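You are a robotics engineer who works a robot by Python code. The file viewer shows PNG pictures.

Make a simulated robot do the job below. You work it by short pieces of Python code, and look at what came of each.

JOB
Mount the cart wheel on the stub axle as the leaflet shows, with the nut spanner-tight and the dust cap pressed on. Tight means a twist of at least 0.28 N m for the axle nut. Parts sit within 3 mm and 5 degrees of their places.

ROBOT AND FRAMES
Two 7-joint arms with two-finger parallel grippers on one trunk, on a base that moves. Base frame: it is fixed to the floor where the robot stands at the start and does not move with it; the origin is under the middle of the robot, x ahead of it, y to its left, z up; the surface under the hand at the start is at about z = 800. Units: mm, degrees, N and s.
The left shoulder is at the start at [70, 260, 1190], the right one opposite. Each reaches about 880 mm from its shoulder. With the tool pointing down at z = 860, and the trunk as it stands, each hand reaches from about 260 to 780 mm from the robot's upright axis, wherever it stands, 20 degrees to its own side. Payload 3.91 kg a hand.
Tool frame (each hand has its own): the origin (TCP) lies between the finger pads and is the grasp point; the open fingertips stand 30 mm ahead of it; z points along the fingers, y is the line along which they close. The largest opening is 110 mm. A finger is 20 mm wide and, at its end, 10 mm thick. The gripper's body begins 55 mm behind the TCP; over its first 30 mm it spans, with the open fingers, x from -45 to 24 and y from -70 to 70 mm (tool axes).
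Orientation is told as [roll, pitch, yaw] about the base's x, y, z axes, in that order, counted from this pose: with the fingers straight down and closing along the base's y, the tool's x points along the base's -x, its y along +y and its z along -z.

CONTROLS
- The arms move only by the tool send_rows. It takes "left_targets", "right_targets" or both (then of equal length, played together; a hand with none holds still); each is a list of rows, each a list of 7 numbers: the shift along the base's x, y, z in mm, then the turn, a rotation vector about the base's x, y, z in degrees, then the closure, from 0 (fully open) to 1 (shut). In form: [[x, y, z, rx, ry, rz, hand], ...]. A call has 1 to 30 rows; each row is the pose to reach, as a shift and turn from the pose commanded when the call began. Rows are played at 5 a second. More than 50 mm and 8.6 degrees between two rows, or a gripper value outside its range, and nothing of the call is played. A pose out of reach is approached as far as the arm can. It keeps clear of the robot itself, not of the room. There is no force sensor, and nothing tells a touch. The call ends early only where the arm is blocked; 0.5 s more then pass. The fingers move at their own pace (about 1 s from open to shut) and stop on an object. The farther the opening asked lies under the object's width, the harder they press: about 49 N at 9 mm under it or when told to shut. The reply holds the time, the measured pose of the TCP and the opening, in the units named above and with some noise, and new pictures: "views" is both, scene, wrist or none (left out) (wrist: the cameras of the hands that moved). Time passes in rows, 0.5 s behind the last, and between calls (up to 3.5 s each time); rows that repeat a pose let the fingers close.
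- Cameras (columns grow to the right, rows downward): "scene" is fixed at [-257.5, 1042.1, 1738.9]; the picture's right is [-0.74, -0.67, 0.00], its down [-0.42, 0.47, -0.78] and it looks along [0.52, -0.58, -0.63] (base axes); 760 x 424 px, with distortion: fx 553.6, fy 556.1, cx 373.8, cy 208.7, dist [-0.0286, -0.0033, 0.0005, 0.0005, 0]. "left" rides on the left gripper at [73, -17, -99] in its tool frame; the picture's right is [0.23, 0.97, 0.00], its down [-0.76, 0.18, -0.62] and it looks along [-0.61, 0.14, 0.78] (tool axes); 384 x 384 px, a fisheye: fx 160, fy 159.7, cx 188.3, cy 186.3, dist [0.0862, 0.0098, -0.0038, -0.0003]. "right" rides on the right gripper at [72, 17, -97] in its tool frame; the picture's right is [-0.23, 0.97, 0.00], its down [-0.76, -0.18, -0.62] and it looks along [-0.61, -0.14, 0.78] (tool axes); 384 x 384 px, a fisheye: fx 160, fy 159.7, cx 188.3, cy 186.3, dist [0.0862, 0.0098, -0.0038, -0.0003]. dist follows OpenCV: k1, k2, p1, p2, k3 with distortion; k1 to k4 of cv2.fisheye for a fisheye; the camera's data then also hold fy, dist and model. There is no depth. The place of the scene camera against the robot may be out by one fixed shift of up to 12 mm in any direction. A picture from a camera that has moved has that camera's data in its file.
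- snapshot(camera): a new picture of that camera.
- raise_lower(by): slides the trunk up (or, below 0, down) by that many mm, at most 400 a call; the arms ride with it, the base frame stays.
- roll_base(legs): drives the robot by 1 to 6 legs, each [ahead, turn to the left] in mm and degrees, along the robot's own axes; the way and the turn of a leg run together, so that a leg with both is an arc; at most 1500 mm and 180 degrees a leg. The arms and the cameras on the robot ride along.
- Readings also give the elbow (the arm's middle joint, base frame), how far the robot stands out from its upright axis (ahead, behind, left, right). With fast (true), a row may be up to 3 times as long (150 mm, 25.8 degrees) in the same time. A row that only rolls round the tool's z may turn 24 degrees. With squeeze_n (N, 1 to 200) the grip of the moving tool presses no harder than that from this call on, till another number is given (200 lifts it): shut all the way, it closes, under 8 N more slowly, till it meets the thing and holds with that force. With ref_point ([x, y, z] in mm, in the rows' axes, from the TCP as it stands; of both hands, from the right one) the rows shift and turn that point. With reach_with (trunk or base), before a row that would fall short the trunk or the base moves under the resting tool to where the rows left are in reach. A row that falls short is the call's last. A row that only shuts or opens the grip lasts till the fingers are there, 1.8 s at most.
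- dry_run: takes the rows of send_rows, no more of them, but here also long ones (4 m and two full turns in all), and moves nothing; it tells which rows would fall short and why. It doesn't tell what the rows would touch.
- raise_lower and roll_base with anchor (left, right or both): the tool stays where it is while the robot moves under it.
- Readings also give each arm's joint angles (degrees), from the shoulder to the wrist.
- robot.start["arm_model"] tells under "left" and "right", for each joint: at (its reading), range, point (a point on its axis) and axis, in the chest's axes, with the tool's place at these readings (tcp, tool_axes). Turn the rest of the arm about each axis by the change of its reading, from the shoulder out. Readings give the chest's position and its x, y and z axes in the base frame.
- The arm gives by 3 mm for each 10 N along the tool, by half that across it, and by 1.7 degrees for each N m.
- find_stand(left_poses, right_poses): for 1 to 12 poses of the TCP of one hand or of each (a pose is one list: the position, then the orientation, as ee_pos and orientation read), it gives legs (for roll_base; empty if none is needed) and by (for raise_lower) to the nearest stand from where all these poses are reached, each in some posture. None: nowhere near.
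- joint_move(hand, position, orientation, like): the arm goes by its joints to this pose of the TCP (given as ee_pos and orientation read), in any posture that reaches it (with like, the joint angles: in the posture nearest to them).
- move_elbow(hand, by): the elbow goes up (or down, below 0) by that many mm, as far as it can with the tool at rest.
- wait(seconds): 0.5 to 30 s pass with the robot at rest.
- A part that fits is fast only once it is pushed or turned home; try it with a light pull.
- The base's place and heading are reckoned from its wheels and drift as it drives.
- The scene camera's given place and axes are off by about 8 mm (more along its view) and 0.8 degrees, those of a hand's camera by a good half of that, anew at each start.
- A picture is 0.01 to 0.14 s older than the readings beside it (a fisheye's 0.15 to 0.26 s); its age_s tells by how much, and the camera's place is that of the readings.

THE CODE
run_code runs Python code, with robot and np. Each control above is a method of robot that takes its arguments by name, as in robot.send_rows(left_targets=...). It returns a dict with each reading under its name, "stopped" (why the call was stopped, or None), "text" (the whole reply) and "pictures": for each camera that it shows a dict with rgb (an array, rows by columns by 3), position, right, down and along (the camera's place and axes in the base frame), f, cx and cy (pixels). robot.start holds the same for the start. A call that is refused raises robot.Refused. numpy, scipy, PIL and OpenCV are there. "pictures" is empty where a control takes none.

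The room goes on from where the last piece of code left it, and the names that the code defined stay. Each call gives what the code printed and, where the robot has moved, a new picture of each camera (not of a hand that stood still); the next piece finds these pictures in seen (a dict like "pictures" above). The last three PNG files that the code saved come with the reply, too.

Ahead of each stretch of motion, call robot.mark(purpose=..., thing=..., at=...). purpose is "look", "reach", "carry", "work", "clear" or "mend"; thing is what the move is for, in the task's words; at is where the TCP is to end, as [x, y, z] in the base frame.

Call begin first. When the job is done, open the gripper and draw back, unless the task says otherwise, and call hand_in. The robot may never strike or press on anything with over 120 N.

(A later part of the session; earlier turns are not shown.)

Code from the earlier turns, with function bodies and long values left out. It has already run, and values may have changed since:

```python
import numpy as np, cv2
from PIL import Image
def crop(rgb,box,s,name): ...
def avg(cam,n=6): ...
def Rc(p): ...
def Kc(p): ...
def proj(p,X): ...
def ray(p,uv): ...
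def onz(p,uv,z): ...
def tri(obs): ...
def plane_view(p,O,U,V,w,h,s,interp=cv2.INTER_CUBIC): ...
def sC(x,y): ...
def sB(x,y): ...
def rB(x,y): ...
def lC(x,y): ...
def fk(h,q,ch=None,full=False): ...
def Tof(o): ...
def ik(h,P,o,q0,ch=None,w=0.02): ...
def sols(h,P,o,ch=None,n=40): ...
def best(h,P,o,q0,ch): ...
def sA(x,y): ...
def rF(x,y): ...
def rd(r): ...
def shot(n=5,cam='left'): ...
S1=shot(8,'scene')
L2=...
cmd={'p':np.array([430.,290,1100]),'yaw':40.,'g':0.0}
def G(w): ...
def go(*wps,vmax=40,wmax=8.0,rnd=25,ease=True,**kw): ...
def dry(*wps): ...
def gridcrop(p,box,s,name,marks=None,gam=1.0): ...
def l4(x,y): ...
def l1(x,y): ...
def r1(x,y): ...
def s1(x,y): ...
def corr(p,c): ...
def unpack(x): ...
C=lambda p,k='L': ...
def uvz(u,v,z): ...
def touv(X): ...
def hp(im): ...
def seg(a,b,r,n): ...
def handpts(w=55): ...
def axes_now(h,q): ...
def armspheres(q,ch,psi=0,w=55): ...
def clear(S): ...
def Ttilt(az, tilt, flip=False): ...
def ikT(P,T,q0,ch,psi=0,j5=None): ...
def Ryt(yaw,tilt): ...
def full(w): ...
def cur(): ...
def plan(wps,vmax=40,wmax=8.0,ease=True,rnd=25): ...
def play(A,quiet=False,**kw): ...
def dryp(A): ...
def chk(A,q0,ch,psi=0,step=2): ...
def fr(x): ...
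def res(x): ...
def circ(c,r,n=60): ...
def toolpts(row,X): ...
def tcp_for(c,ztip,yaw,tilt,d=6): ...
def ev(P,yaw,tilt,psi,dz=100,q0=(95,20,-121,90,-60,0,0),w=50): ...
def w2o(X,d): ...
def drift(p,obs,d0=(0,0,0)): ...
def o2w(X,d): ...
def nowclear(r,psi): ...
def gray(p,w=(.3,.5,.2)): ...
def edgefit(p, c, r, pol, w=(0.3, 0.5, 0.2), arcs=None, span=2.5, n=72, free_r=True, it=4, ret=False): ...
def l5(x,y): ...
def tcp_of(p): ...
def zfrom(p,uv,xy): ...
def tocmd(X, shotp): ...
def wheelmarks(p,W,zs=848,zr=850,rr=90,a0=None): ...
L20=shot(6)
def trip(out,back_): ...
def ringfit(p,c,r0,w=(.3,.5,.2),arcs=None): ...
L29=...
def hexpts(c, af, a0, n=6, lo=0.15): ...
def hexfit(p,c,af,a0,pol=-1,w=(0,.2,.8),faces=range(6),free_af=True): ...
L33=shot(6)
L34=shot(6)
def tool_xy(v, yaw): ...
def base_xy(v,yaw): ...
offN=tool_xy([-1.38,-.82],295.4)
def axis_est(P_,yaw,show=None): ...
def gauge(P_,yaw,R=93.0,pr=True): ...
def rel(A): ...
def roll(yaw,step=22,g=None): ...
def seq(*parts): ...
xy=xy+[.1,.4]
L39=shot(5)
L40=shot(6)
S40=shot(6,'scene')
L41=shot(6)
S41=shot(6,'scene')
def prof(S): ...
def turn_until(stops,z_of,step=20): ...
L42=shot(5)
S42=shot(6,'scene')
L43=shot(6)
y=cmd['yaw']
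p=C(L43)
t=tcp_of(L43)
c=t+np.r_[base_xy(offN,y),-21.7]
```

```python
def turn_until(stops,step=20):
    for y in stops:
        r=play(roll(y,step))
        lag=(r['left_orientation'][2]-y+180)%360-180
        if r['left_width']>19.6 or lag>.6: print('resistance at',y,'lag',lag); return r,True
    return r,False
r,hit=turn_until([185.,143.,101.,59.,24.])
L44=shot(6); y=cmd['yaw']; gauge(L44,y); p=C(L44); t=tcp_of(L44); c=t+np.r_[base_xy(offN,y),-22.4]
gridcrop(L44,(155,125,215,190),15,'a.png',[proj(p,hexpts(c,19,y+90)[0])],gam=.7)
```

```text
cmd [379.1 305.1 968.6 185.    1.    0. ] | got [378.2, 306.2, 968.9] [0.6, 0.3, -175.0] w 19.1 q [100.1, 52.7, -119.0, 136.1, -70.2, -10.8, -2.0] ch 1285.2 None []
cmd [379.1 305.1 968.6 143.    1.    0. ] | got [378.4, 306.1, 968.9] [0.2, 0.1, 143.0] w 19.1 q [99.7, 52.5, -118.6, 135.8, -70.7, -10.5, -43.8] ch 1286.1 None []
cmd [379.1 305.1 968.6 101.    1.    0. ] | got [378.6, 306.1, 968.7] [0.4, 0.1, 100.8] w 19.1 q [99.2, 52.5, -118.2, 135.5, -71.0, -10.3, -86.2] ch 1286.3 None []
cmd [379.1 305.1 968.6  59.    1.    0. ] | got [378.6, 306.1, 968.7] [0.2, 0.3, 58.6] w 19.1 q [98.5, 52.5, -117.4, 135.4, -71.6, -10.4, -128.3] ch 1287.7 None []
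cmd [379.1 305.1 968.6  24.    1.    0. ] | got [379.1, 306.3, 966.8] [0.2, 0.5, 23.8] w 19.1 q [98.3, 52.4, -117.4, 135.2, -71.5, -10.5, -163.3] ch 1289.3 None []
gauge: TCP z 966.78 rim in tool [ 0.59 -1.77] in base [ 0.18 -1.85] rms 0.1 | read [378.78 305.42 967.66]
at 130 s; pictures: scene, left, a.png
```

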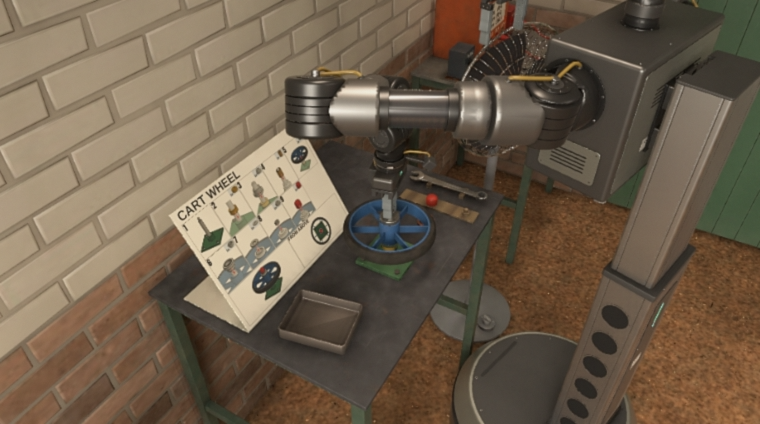

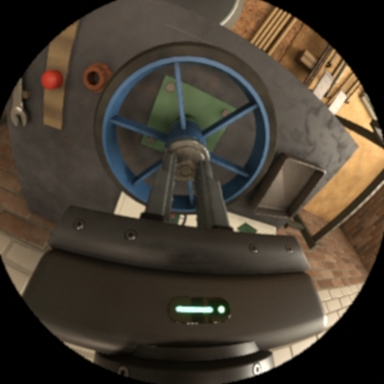

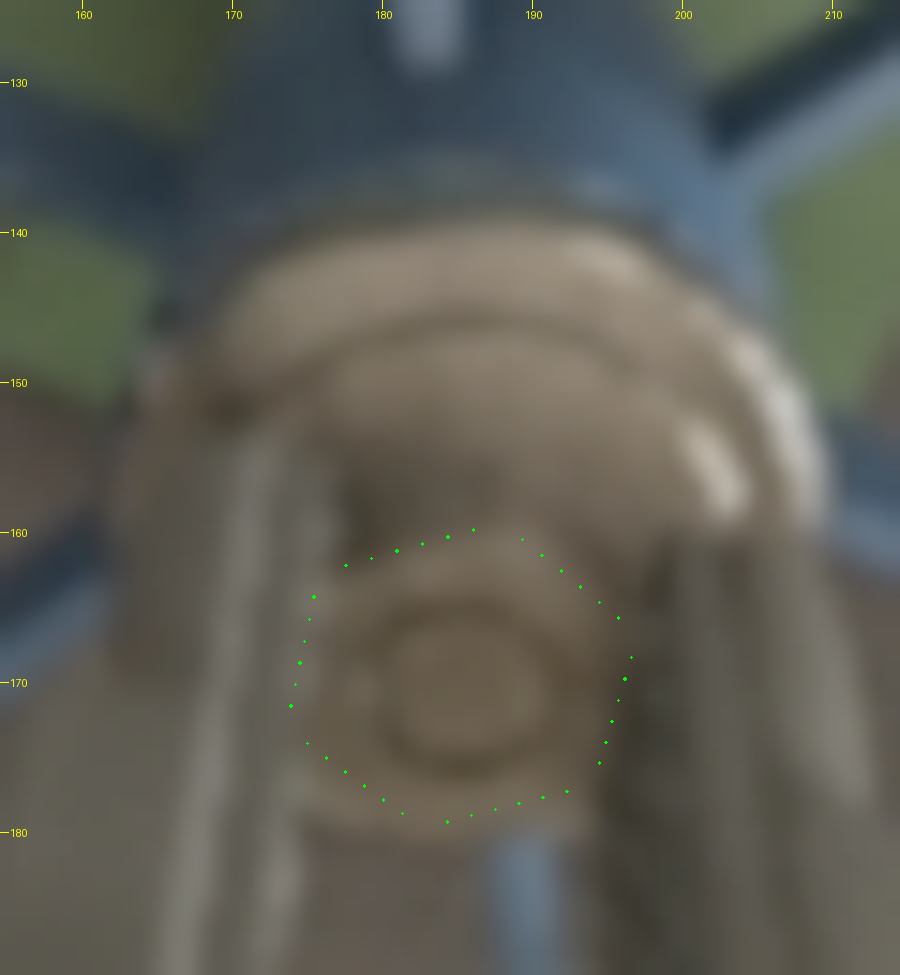

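```python
play([(*xy,968.6,24,G(31),0)],quiet=True)
r=play(seq(lambda:roll(324.,23.5),lambda:[(*xy,968.3,324,G(31),0)]),quiet=True)
L45=shot(5); gauge(L45,324.); S45=shot(6,'scene')
r=play([(*xy,968.3,324,1,0)],squeeze_n=6)
r,hit=turn_until([279.,234.,189.,144.,99.,54.,24.])
L46=shot(6); y=cmd['yaw']; gauge(L46,y); p=C(L46); t=tcp_of(L46); c=t+np.r_[base_xy(offN,y),-22.4]
gridcrop(L46,(155,125,215,190),15,'a.png',[proj(p,hexpts(c,19,y+90)[0])],gam=.7)
gridcrop(S45,(370,190,410,230),20,'b.png',gam=.7); gridcrop(L45,(155,125,215,190),15,'c.png',gam=.7)
```

```text
gauge: TCP z 967.32 rim in tool [ 0.22 -0.61] in base [-0.54 -0.37] rms 0.11 | read [377.76 306.1  967.88]
cmd [379.1 305.1 968.3 324.    1.    0. ] | got [379.5, 306.8, 967.7] [0.3, 0.1, -36.1] w 18.8 q [101.7, 51.2, -121.9, 135.9, -68.9, -10.9, 137.8] ch 1286.5 None []
cmd [379.1 305.1 968.3 279.    1.    0. ] | got [379.4, 306.9, 967.6] [0.5, 0.3, -81.4] w 18.9 q [100.6, 51.3, -121.1, 136.0, -69.3, -11.8, 92.5] ch 1289.3 None []
cmd [379.1 305.1 968.3 234.    1.    0. ] | got [379.6, 307.0, 967.4] [0.3, 0.1, -126.1] w 18.9 q [100.2, 51.9, -120.4, 135.7, -69.5, -11.5, 47.1] ch 1289.5 None []
cmd [379.1 305.1 968.3 189.    1.    0. ] | got [379.6, 307.0, 967.3] [0.3, 0.3, -171.1] w 18.9 q [100.0, 52.3, -119.6, 135.9, -70.0, -11.2, 2.1] ch 1287.7 None []
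cmd [379.1 305.1 968.3 144.    1.    0. ] | got [379.6, 306.9, 967.2] [0.1, 0.3, 144.0] w 18.9 q [99.3, 52.4, -118.6, 135.9, -70.6, -11.1, -42.8] ch 1288.9 None []
cmd [379.1 305.1 968.3  99.    1.    0. ] | got [377.7, 306.6, 966.9] [0.2, 0.3, 98.7] w 18.9 q [98.5, 52.6, -117.7, 135.4, -71.0, -10.8, -88.4] ch 1289.8 None []
cmd [379.1 305.1 968.3  54.    1.    0. ] | got [377.8, 306.6, 966.7] [0.2, 0.5, 53.6] w 18.9 q [97.8, 52.6, -117.0, 135.1, -71.5, -10.6, -133.8] ch 1291.5 None []
cmd [379.1 305.1 968.3  24.    1.    0. ] | got [377.7, 306.5, 966.8] [0.2, 0.3, 23.9] w 18.9 q [98.7, 52.3, -117.8, 135.5, -71.4, -10.5, -162.9] ch 1288.2 None []
gauge: TCP z 966.07 rim in tool [ 0.49 -1.67] in base [ 0.23 -1.73] rms 0.12 | read [378.45 305.85 967.58]
at 145 s; pictures: scene, a.png, b.png, c.png
```

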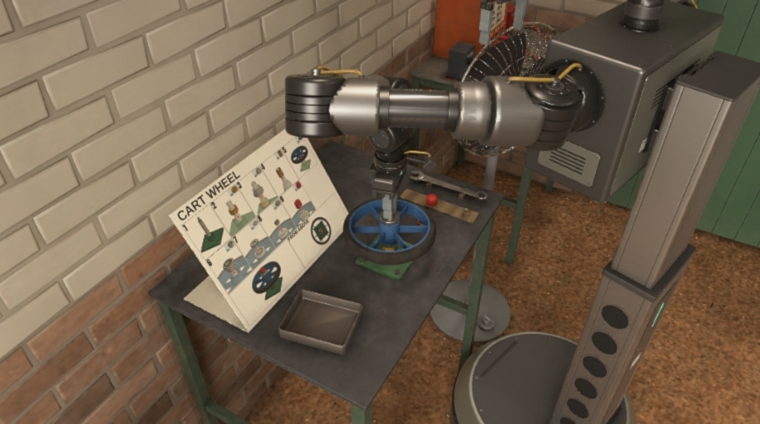

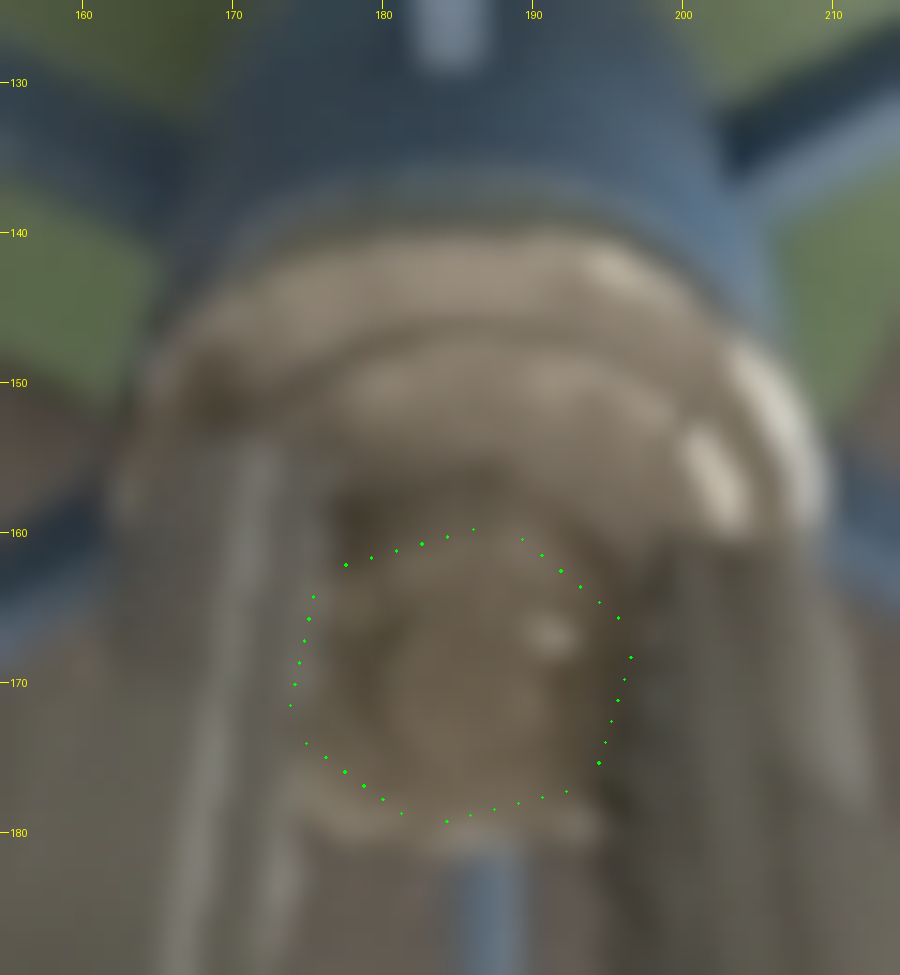

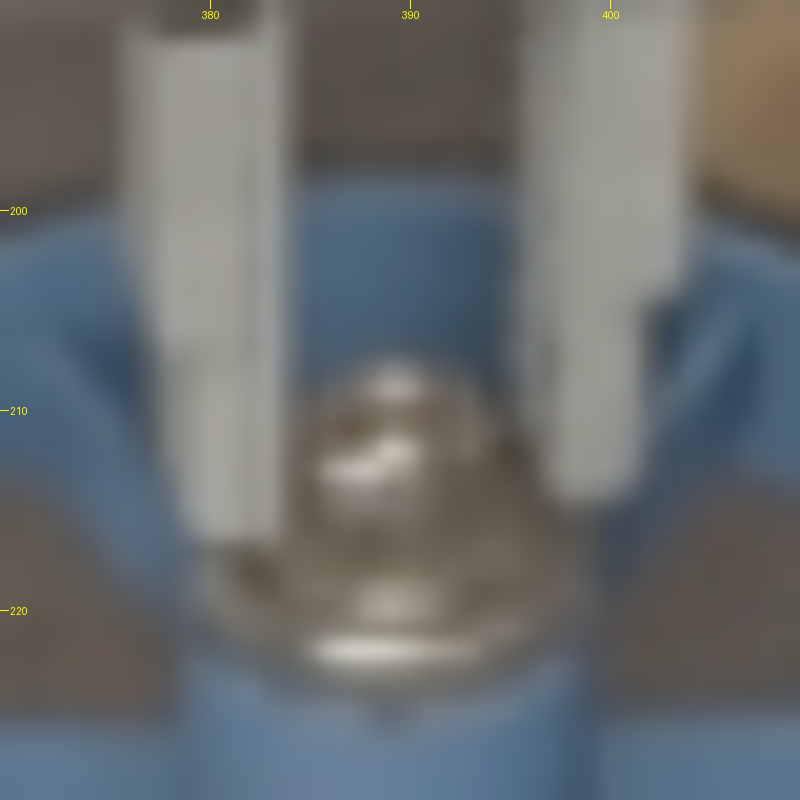

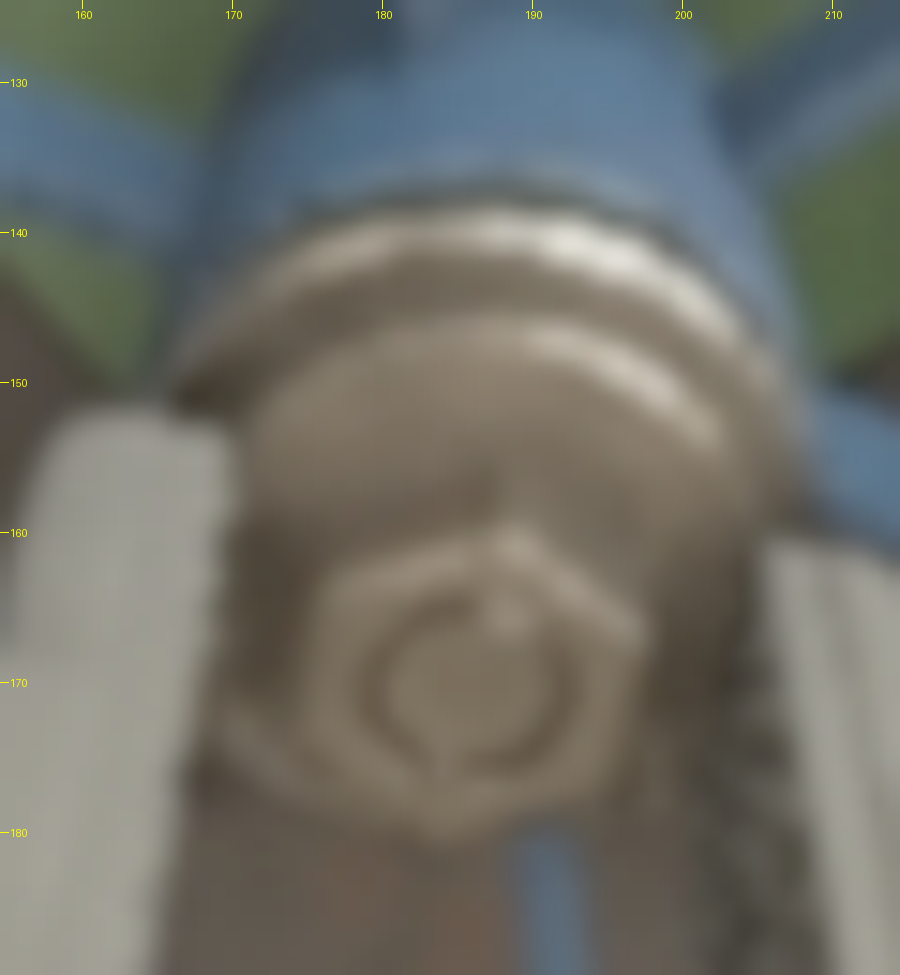

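```python
play([(*xy,968.3,24,G(31),0)],quiet=True)
r=play(seq(lambda:[(*xy,969.3,29,G(31),0)],lambda:roll(324.,23.5)),quiet=True)
L47=shot(5); gauge(L47,324.); S47=shot(6,'scene')
r=play([(*xy,969.3,324,1,0)],squeeze_n=6)
r,hit=turn_until([279.,234.,189.,144.,99.,54.,24.])
L48=shot(6); y=cmd['yaw']; gauge(L48,y); p=C(L48); t=tcp_of(L48); c=t+np.r_[base_xy(offN,y),-24.4]
gridcrop(L48,(155,125,215,190),15,'a.png',[proj(p,hexpts(c,19,y+90)[0])],gam=.7)
gridcrop(S47,(370,190,410,230),20,'b.png',gam=.7); gridcrop(L47,(155,125,215,190),15,'c.png',gam=.7)
```

```text
gauge: TCP z 968.45 rim in tool [ 1.31 -1.58] in base [-1.99 -0.51] rms 0.12 | read [377.86 305.78 970.42]
cmd [379.1 305.1 969.3 324.    1.    0. ] | got [378.7, 306.5, 968.5] [0.1, 0.2, -36.1] w 18.6 q [101.6, 51.1, -122.1, 135.7, -68.6, -10.9, 137.5] ch 1288.8 None []
cmd [379.1 305.1 969.3 279.    1.    0. ] | got [378.4, 306.4, 968.3] [0.3, 0.2, -80.9] w 18.9 q [100.9, 51.2, -121.1, 136.0, -69.5, -11.5, 93.0] ch 1288.7 None []
cmd [379.1 305.1 969.3 234.    1.    0. ] | got [376.8, 307.1, 969.7] [0.3, 0.2, -126.1] w 18.9 q [100.7, 51.8, -120.4, 136.1, -69.7, -11.3, 47.6] ch 1287.3 None []
cmd [379.1 305.1 969.3 189.    1.    0. ] | got [376.9, 307.4, 969.5] [0.4, -0.2, -171.0] w 18.9 q [99.8, 52.3, -119.4, 135.7, -70.1, -10.8, 1.9] ch 1288.4 None []
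cmd [379.1 305.1 969.3 144.    1.    0. ] | got [377.0, 307.6, 969.4] [0.4, 0.3, 144.0] w 18.9 q [99.4, 52.5, -119.0, 135.4, -70.1, -10.8, -43.4] ch 1290.5 None []
cmd [379.1 305.1 969.3  99.    1.    0. ] | got [377.1, 307.1, 969.6] [0.2, 0.2, 99.1] w 19.8 q [98.9, 52.2, -118.2, 135.6, -71.0, -10.9, -87.7] ch 1290.8 None []
resistance at 99.0 lag 0.09999999999999432
gauge: TCP z 967.41 rim in tool [ 0.85 -2.47] in base [ 2.57 -0.46] rms 0.11 | read [378.59 305.53 968.71]
at 157 s; pictures: scene, left, a.png, b.png, c.png
```

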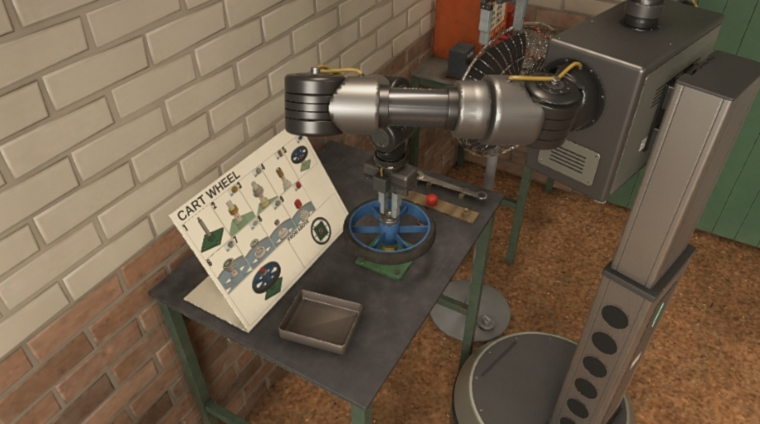

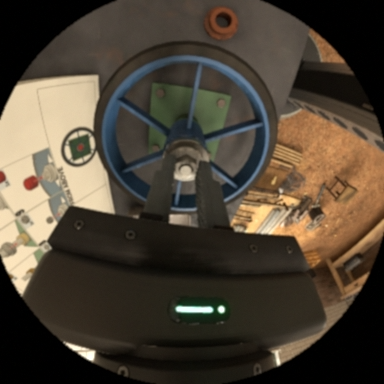

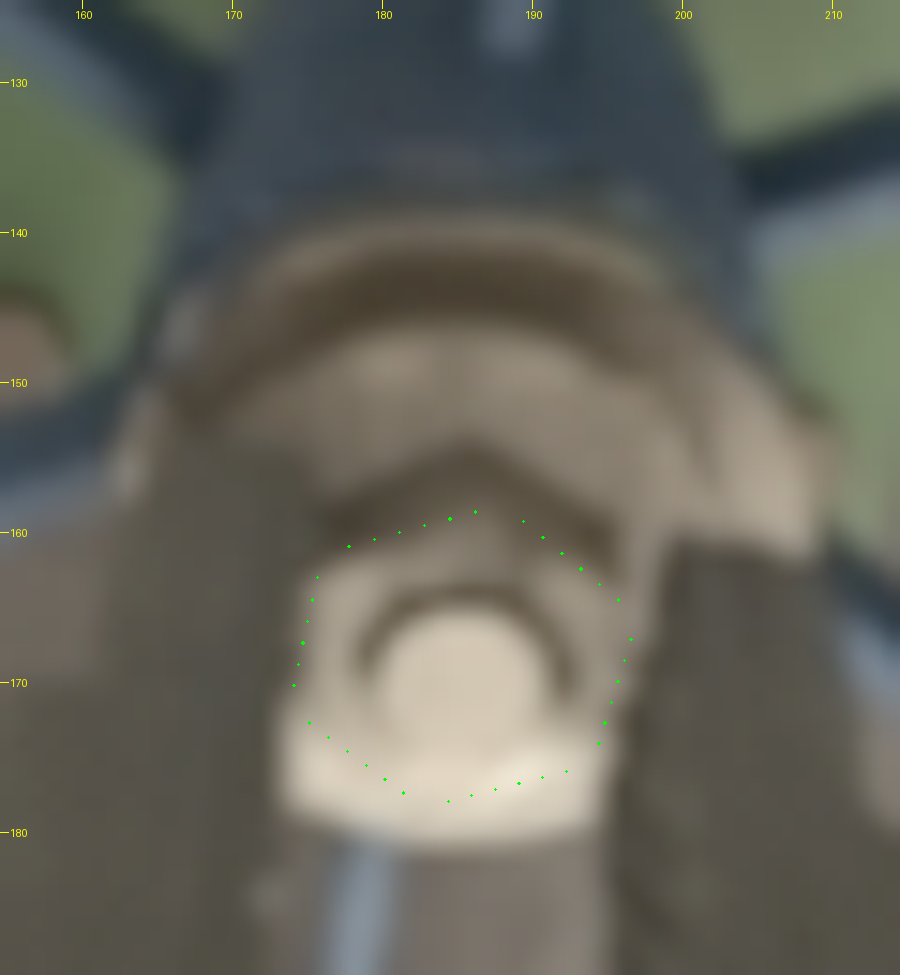

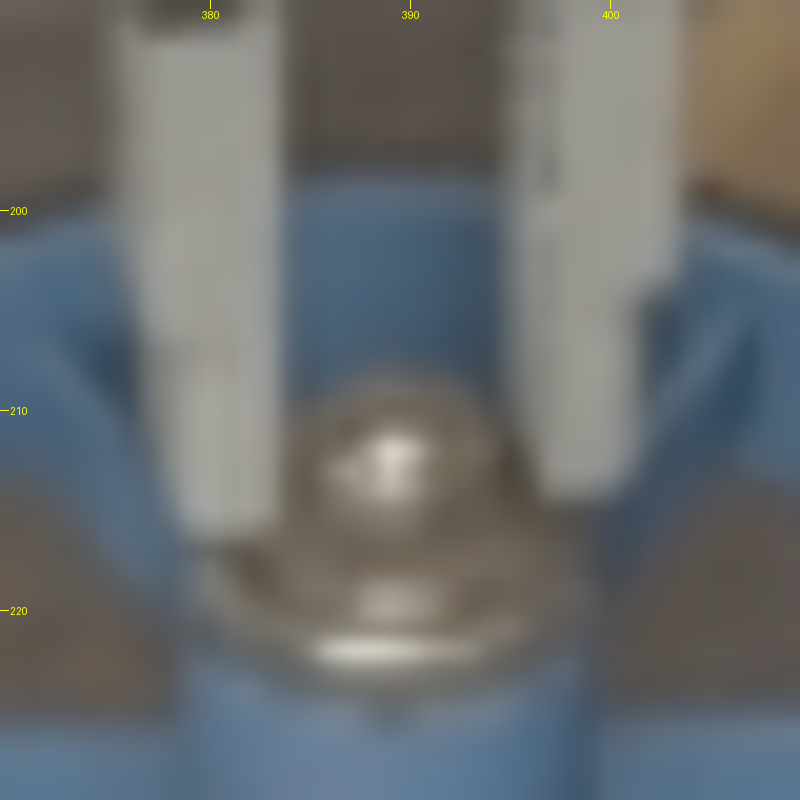

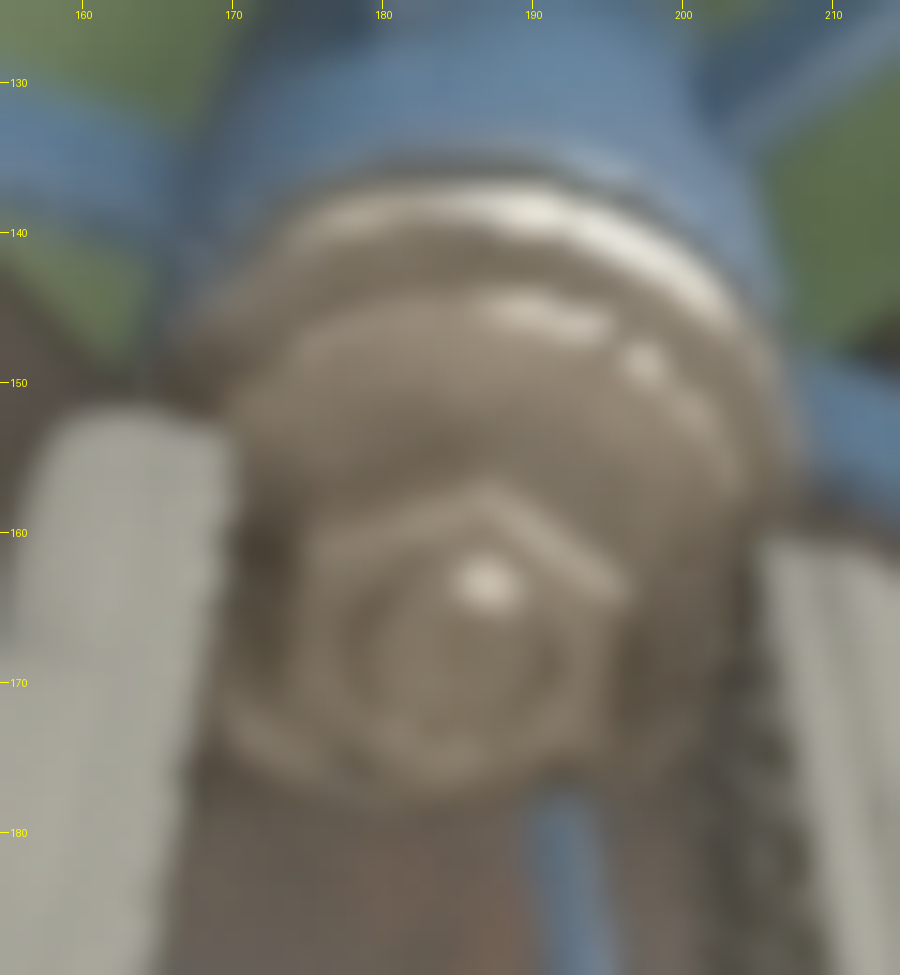

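```python
def topview(P_,c,half,z,s,name,marks=None,gam=.7,ang=0,cal='L'):
    from PIL import ImageDraw
    p=C(P_,cal); a=np.radians(ang); ex=np.array([np.cos(a),np.sin(a),0]); ey=np.array([-np.sin(a),np.cos(a),0]); hx,hy=half
    O=np.array([c[0],c[1],z])-hx*ex+hy*ey
    im=plane_view(p,O,ex,-ey,2*hx,2*hy,s); im=(255*(im/255.)**gam).astype(np.uint8); im=Image.fromarray(im); d=ImageDraw.Draw(im)
    for x in range(-(hx//10)*10,hx,10): X=(x+hx)*s; d.line([X,0,X,8],fill='yellow'); d.text((X-6,9),str(x),fill='yellow')
    for y in range(-(hy//10)*10,hy,10): Y=(hy-y)*s; d.line([0,Y,8,Y],fill='yellow'); d.text((10,Y-5),str(y),fill='yellow')
    for m in marks or []:
        for q in np.atleast_2d(m):
            v=np.r_[q[:2],z]-O; X=v@ex*s; Y=-v@ey*s; d.ellipse([X-1.2,Y-1.2,X+1.2,Y+1.2],fill=(0,255,0))
    if name: im.save(name)
    return np.array(im)
cs=np.array([438,-9.3])
ims=[topview(P_,cs,(130,30),821,6,None,ang=13.4) for P_ in (L33,L29,L20,L2)]
Image.fromarray(np.vstack(ims)).save('a.png')
ims=[topview(P_,[340.8,-32.5],(25,25),822,12,None,ang=13.4) for P_ in (L33,L29,L34)]
Image.fromarray(np.hstack(ims)).save('b.png')
gridcrop(S1,(400,160,495,210),15,'c.png',gam=.7)
```

```text
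at 157 s; pictures: a.png, b.png, c.png
```

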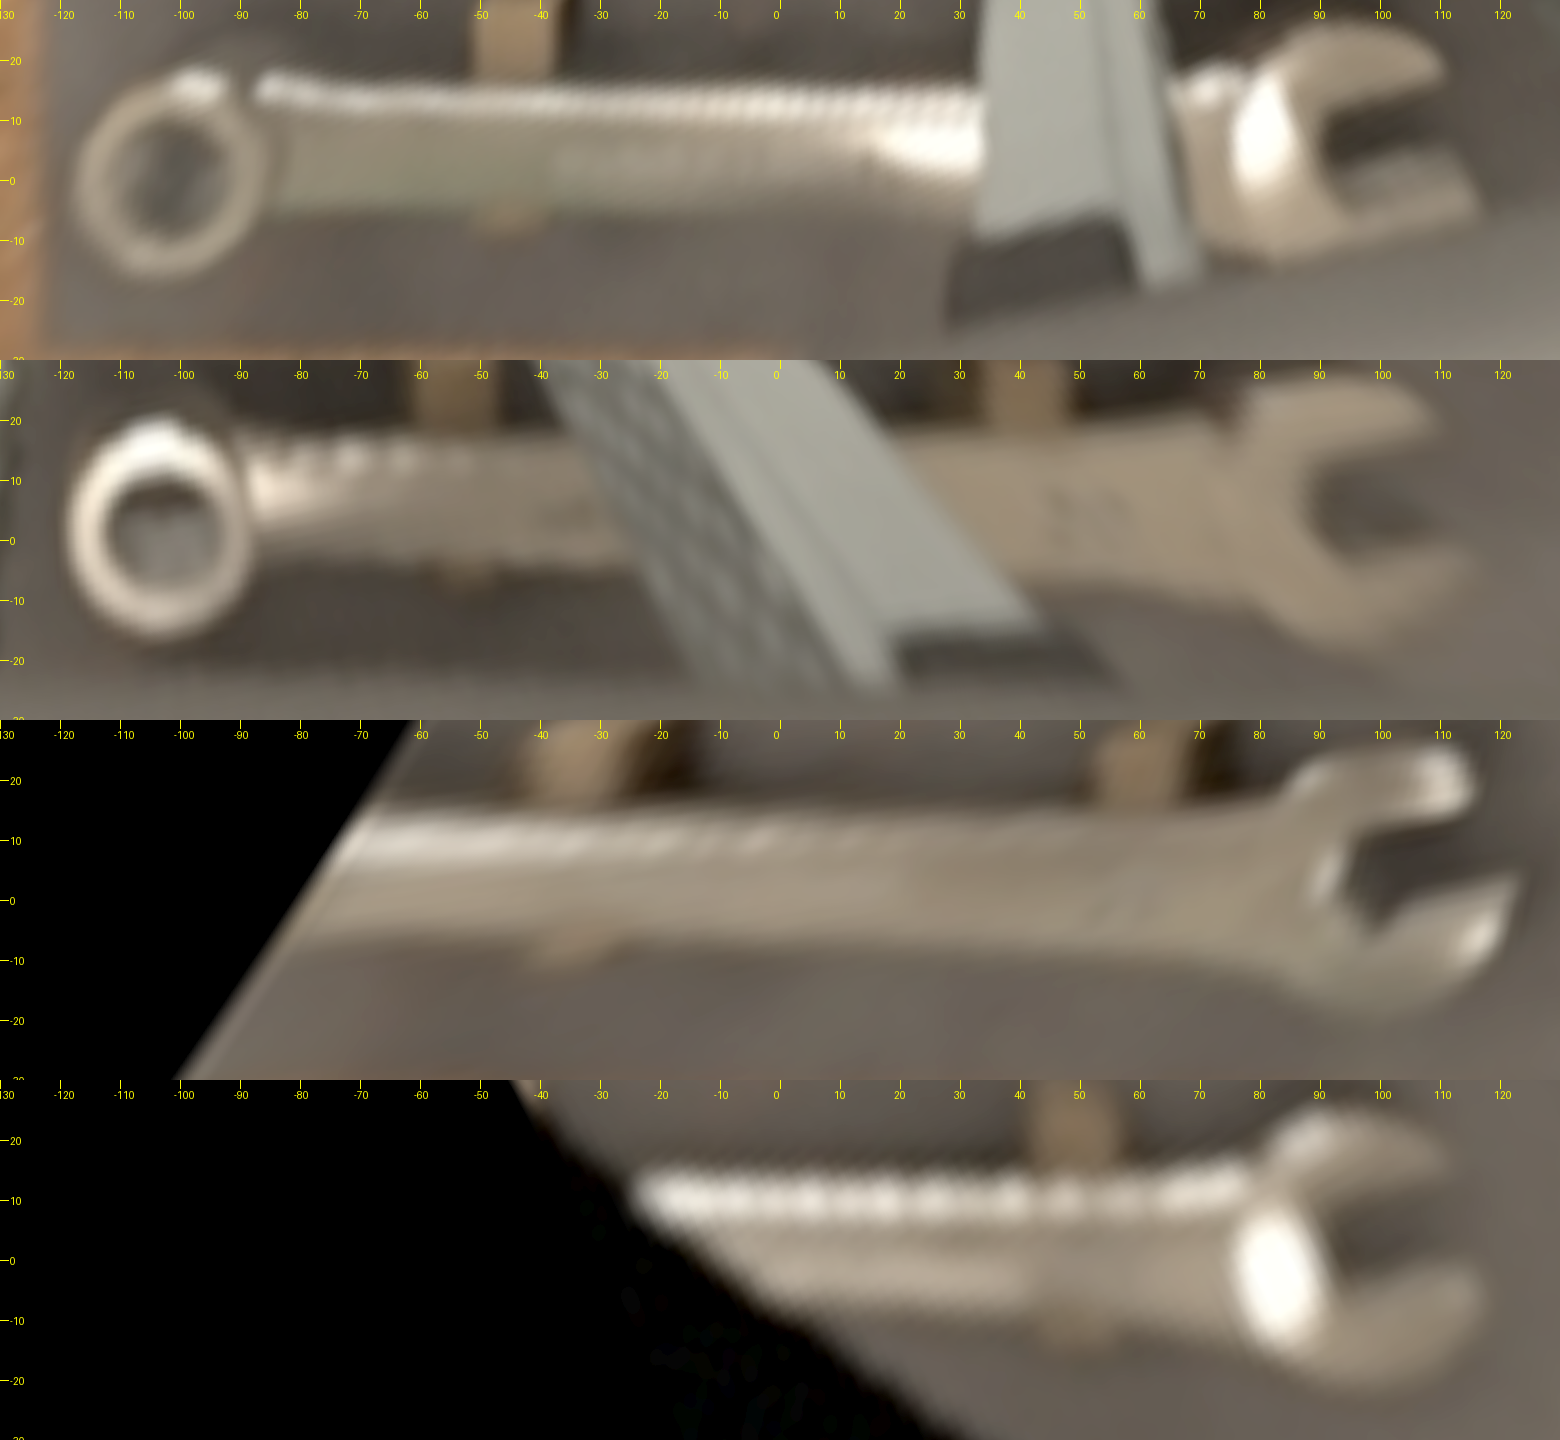

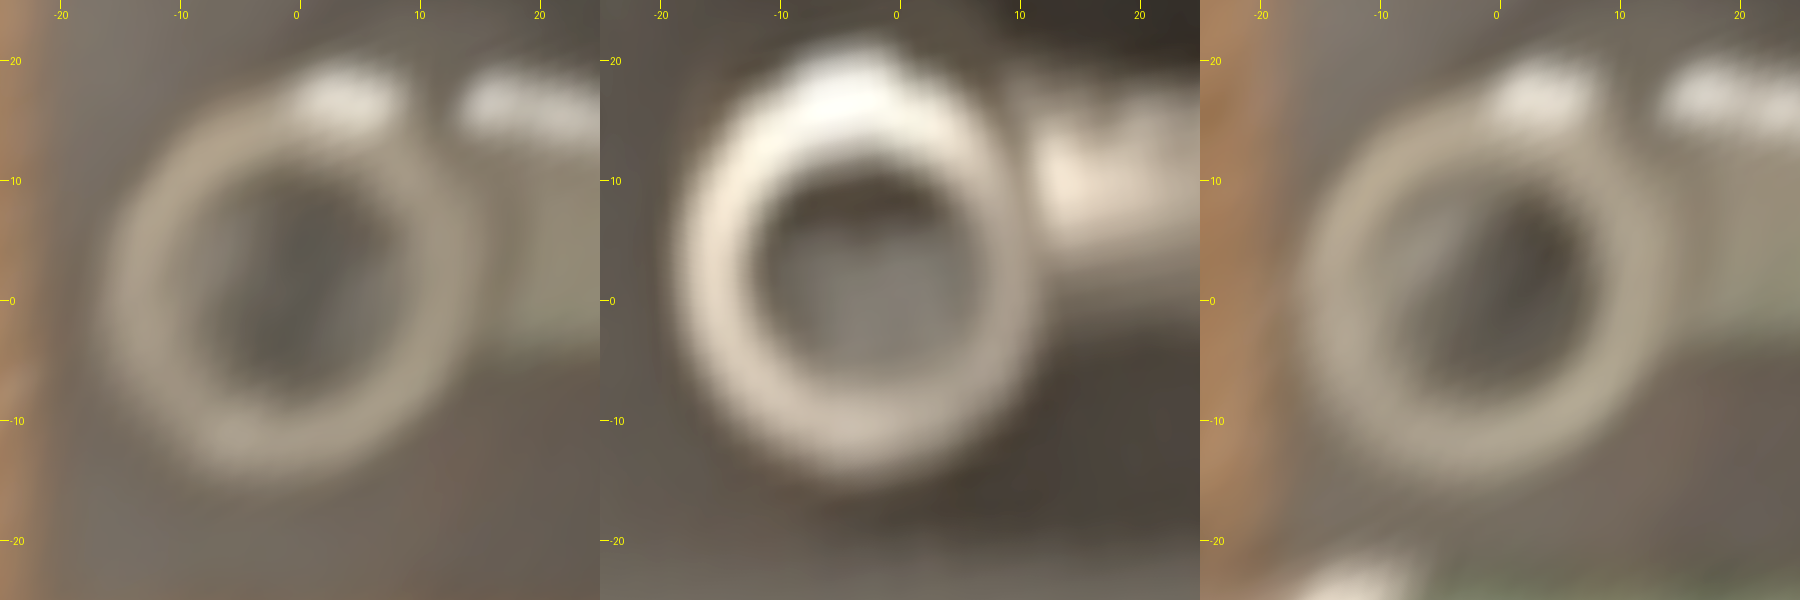

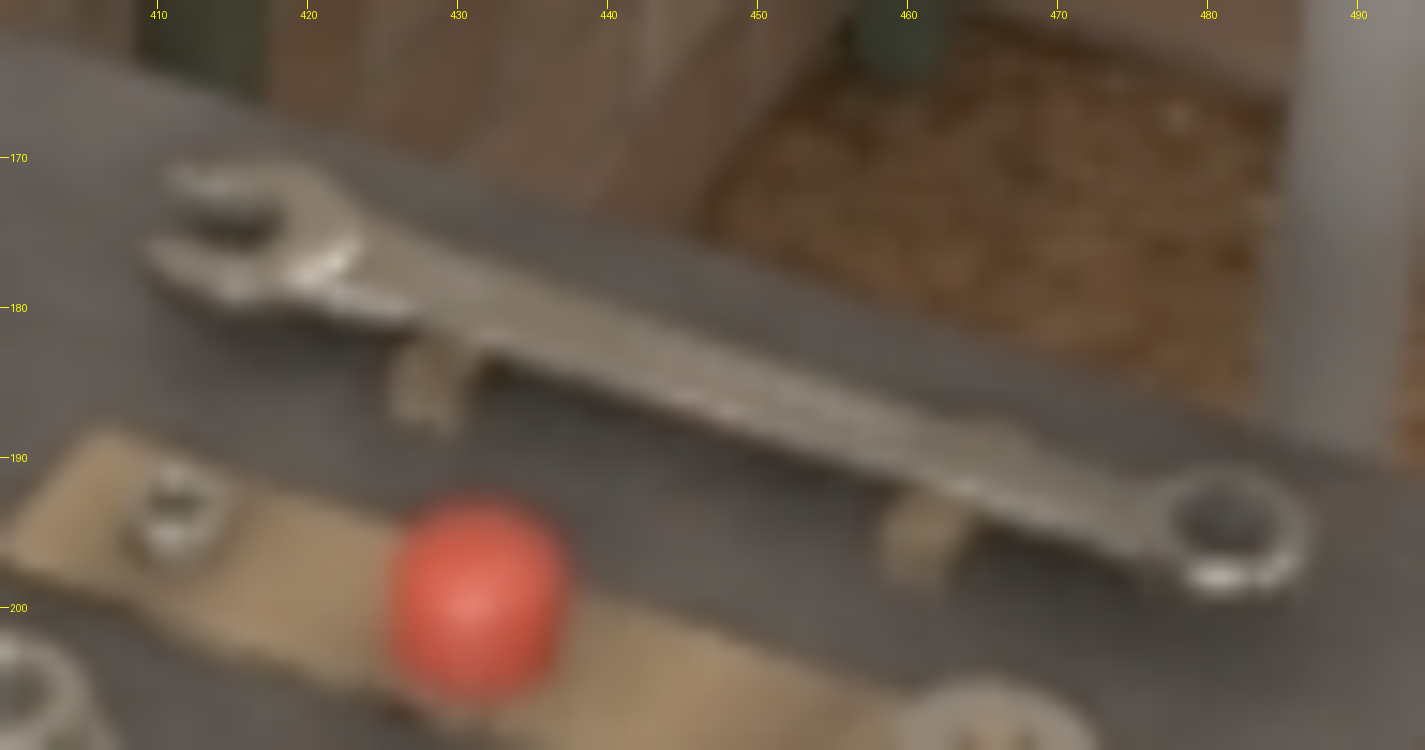

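```python
robot.mark(purpose='clear',thing='the axle nut',at=[379,305,990])
play([(*xy,969.3,99,G(36),0)],quiet=True)
L49=shot(8); z49,d49=gauge(L49,99.); p=C(L49); t=tcp_of(L49)
a=np.radians(13.4); SPc=np.array([438,-8.3])+24*np.array([np.cos(a),np.sin(a)]); YS=193.4
A=plan([(*xy,992,104,G(36),0),(440,130,965,160,G(40),0),(SPc[0],SPc[1]+6,890,YS,G(40),0),(*SPc,862,YS,G(40),0)],vmax=40,rnd=22)
tt=dryp(np.vstack([A,np.r_[SPc,837,YS,.5,0]])); print(SPc,tt)
if 'every row' in tt:
    robot.mark(purpose='reach',thing='the spanner',at=[float(SPc[0]),float(SPc[1]),837])
    r=play(A); L50=shot(8); print(tcp_of(L50))
    topview(L50,cs,(130,35),819,6,'b.png',ang=13.4)
topview(L49,t[:2]+base_xy([0.2,-1.5],99),(25,25),t[2]-24.7,18,'a.png',gam=.9)
```

```text
gauge: TCP z 968.22 rim in tool [ 0.4  -3.13] in base [3.15 0.09] rms 0.11 | read [378.26 304.03 970.07]
[461.35  -2.74] every row is in reach
cmd [461.35  -2.74 862.   193.4    0.64   0.  ] | got [460.1, -2.0, 860.8] [0.1, 0.1, -166.5] w 39.8 q [81.2, 0.8, -112.2, 88.3, -67.3, -8.3, 14.0] ch 1288.8 None []
[460.68  -2.83 862.05]
at 161 s; pictures: scene, left, b.png, a.png
```

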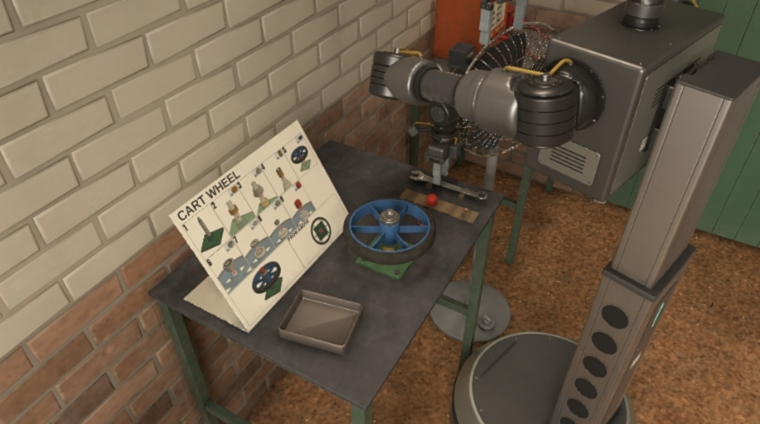

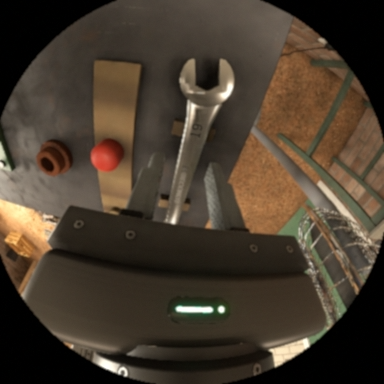

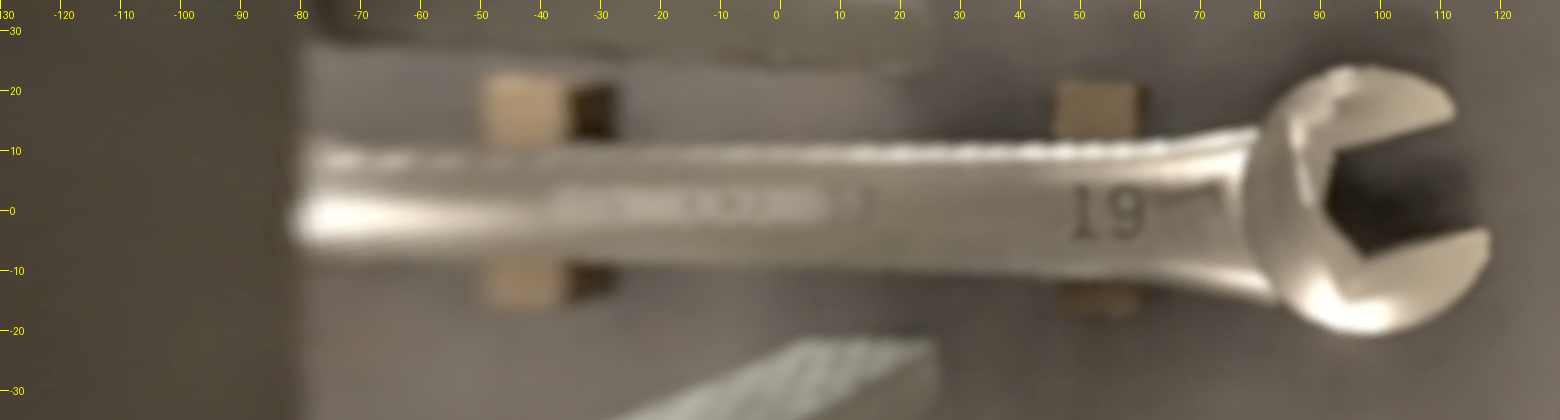

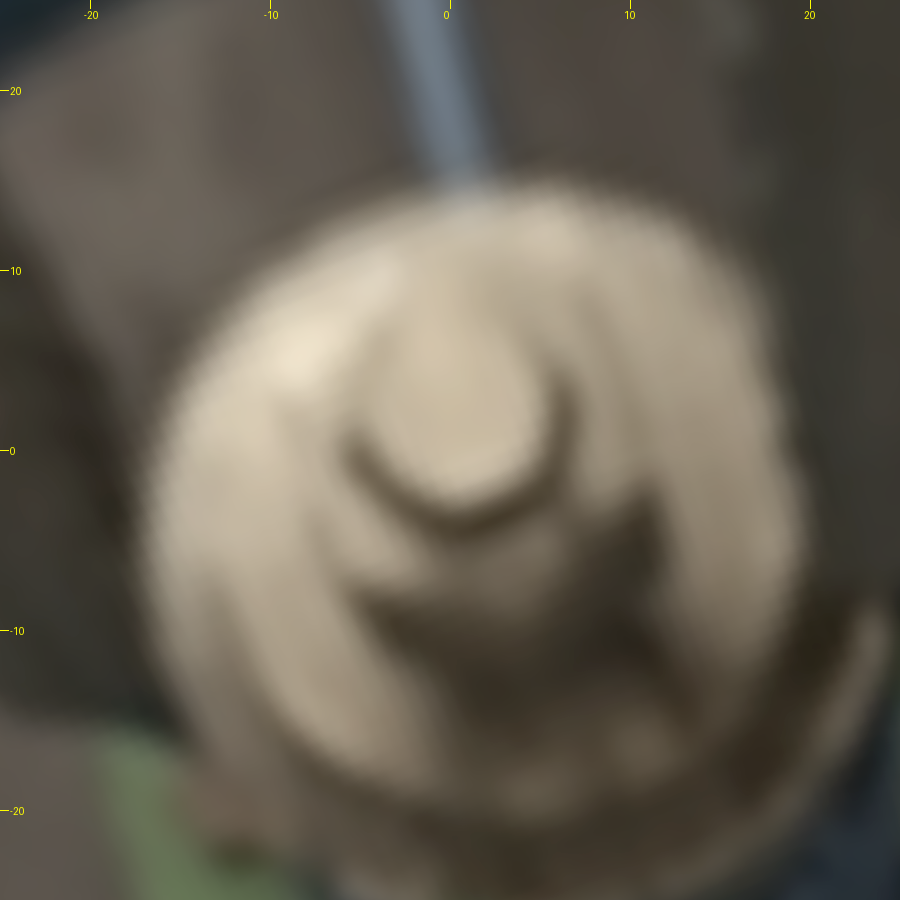

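```python
ex=np.array([np.cos(a),np.sin(a)]); ey=np.array([-np.sin(a),np.cos(a)])
cH=tocmd(np.r_[cs+24*ex+0.1*ey,817],L50); Pg=np.array([cH[0],cH[1],837.]); YS=193.2; print(Pg)
A=plan([(*Pg,YS,G(34),0)],vmax=14)
r=play(np.vstack([A,np.r_[Pg,YS,1,0]]),squeeze_n=200); PSP=Pg.copy()
L51=shot(8); t=tcp_of(L51); print(t)
topview(L51,t[:2]+60*ex,(45,30),t[2]-18,16,'a.png',ang=13.2,gam=.8)
```

```text
[462.3   -4.86 837.  ]
cmd [462.3   -4.86 837.   193.2    1.     0.  ] | got [461.6, -4.0, 837.0] [0.3, 0.0, -166.9] w 19.9 q [78.6, 0.2, -113.6, 84.8, -65.2, -9.5, 11.2] ch 1288.8 None []
[460.54  -3.13 836.75]
at 163 s; pictures: scene, left, a.png
```

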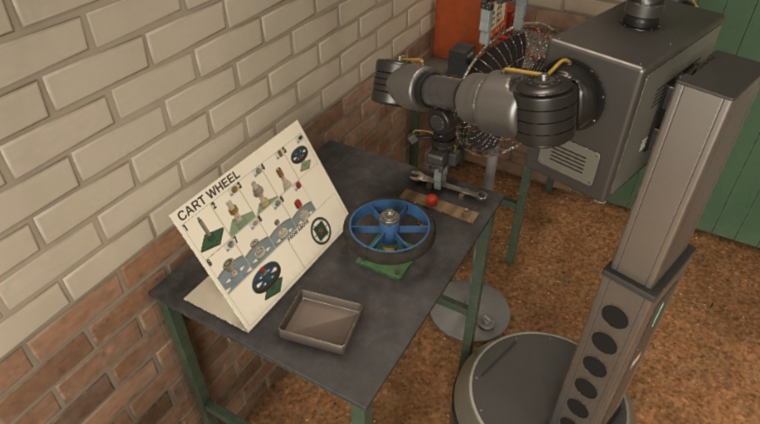

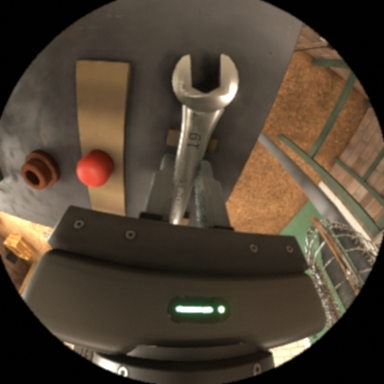

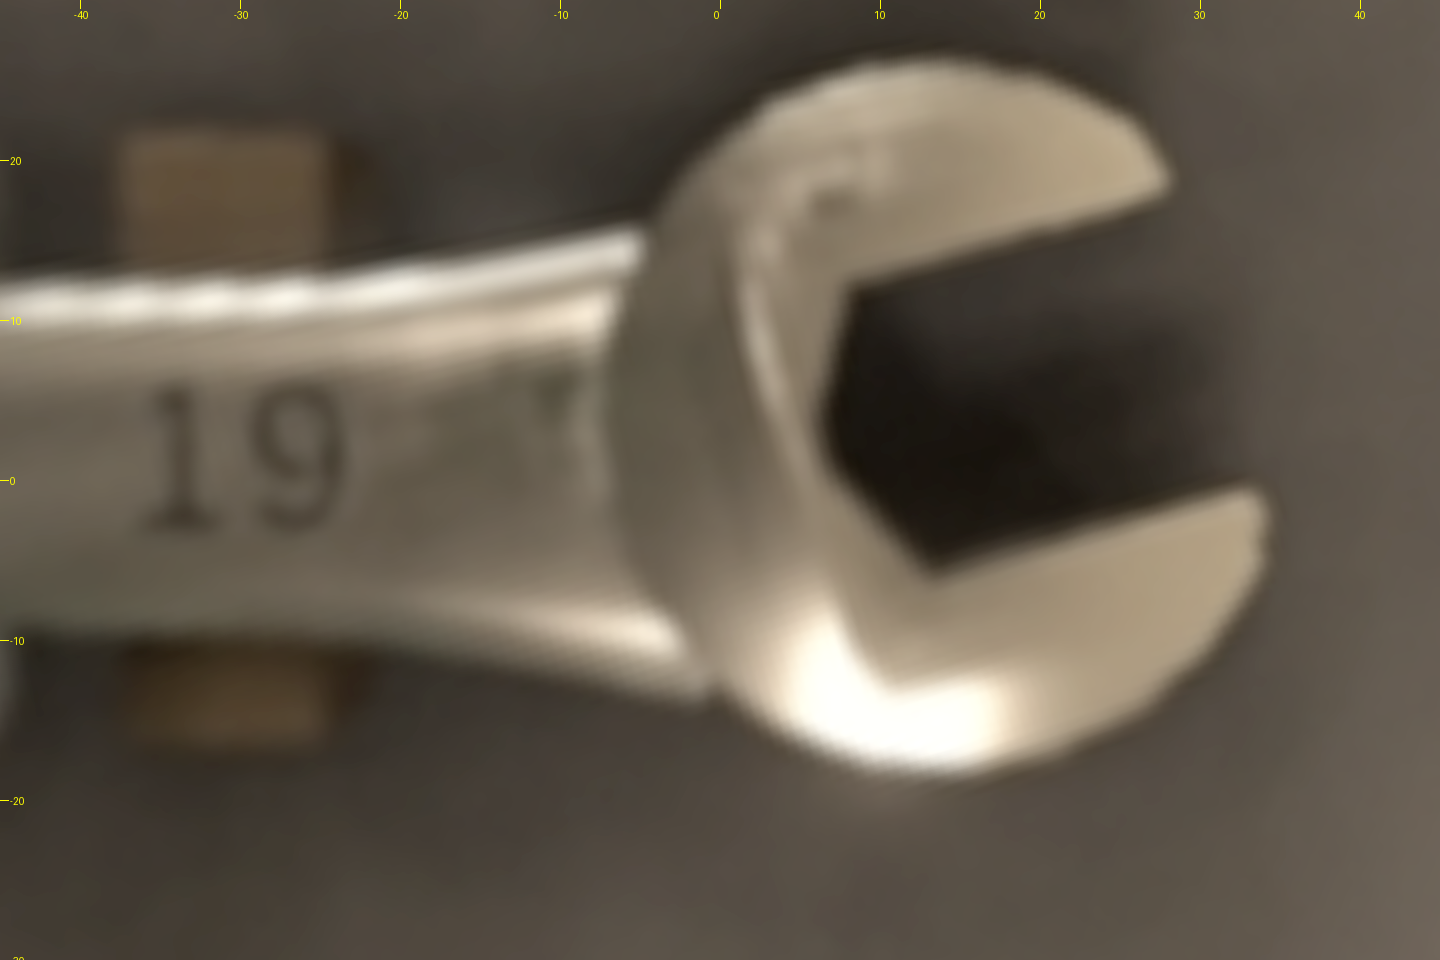

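```python
AXT=np.array([379.1,305.0]); JT=np.array([77.96,-2.95]); JA=195.8
def tcp_sp(yaw,back=0):
    aa=np.radians(yaw+JA); return AXT-base_xy(JT,yaw)-back*np.array([np.cos(aa),np.sin(aa)])
Y1=332.2; pre=tcp_sp(Y1,23); h=cmd['p'].copy(); print(pre,tcp_sp(Y1))
A=plan([(h[0],h[1]+1,880,YS,1,0),(455,90,975,215,1,0),(470,205,998,300,1,0),(*pre,990,Y1,1,0),(*pre,974,Y1,1,0)],vmax=34,wmax=7.5,rnd=16)
arc=[np.r_[tcp_sp(y),963,y,1,0] for y in (Y1,315,300,285,270,255)]
tt=dryp(A); print(len(A),tt); print(dryp(np.vstack([A[::2]]+arc)))
if 'every row' in tt:
    robot.mark(purpose='carry',thing='the spanner to the axle nut',at=[float(x) for x in np.r_[tcp_sp(Y1),963]])
    r=play(A); L52=shot(8); t=tcp_of(L52); print(t)
    J=t[:2]+base_xy([77.96,-4.45],Y1)
    topview(L52,J,(45,30),t[2]-18,16,'a.png',ang=Y1+JA,gam=.8)
    topview(L52,J,(45,30),943,16,'b.png',ang=Y1+JA,gam=.8)
    S52=shot(6,'scene'); gridcrop(S52,(355,180,415,235),16,'c.png',gam=.7)
```

```text
[471.94 266.47] [449.44 271.25]
23 every row is in reach
every row is in reach
cmd [471.94 266.47 974.   332.2    1.     0.  ] | got [469.8, 268.1, 973.6] [0.5, 0.2, -27.9] w 20.0 q [99.4, 41.9, -115.4, 117.0, -70.3, -2.5, 138.3] ch 1286.3 None []
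[469.42 267.05 973.98]
at 168 s; pictures: scene, left, a.png, b.png, c.png
```

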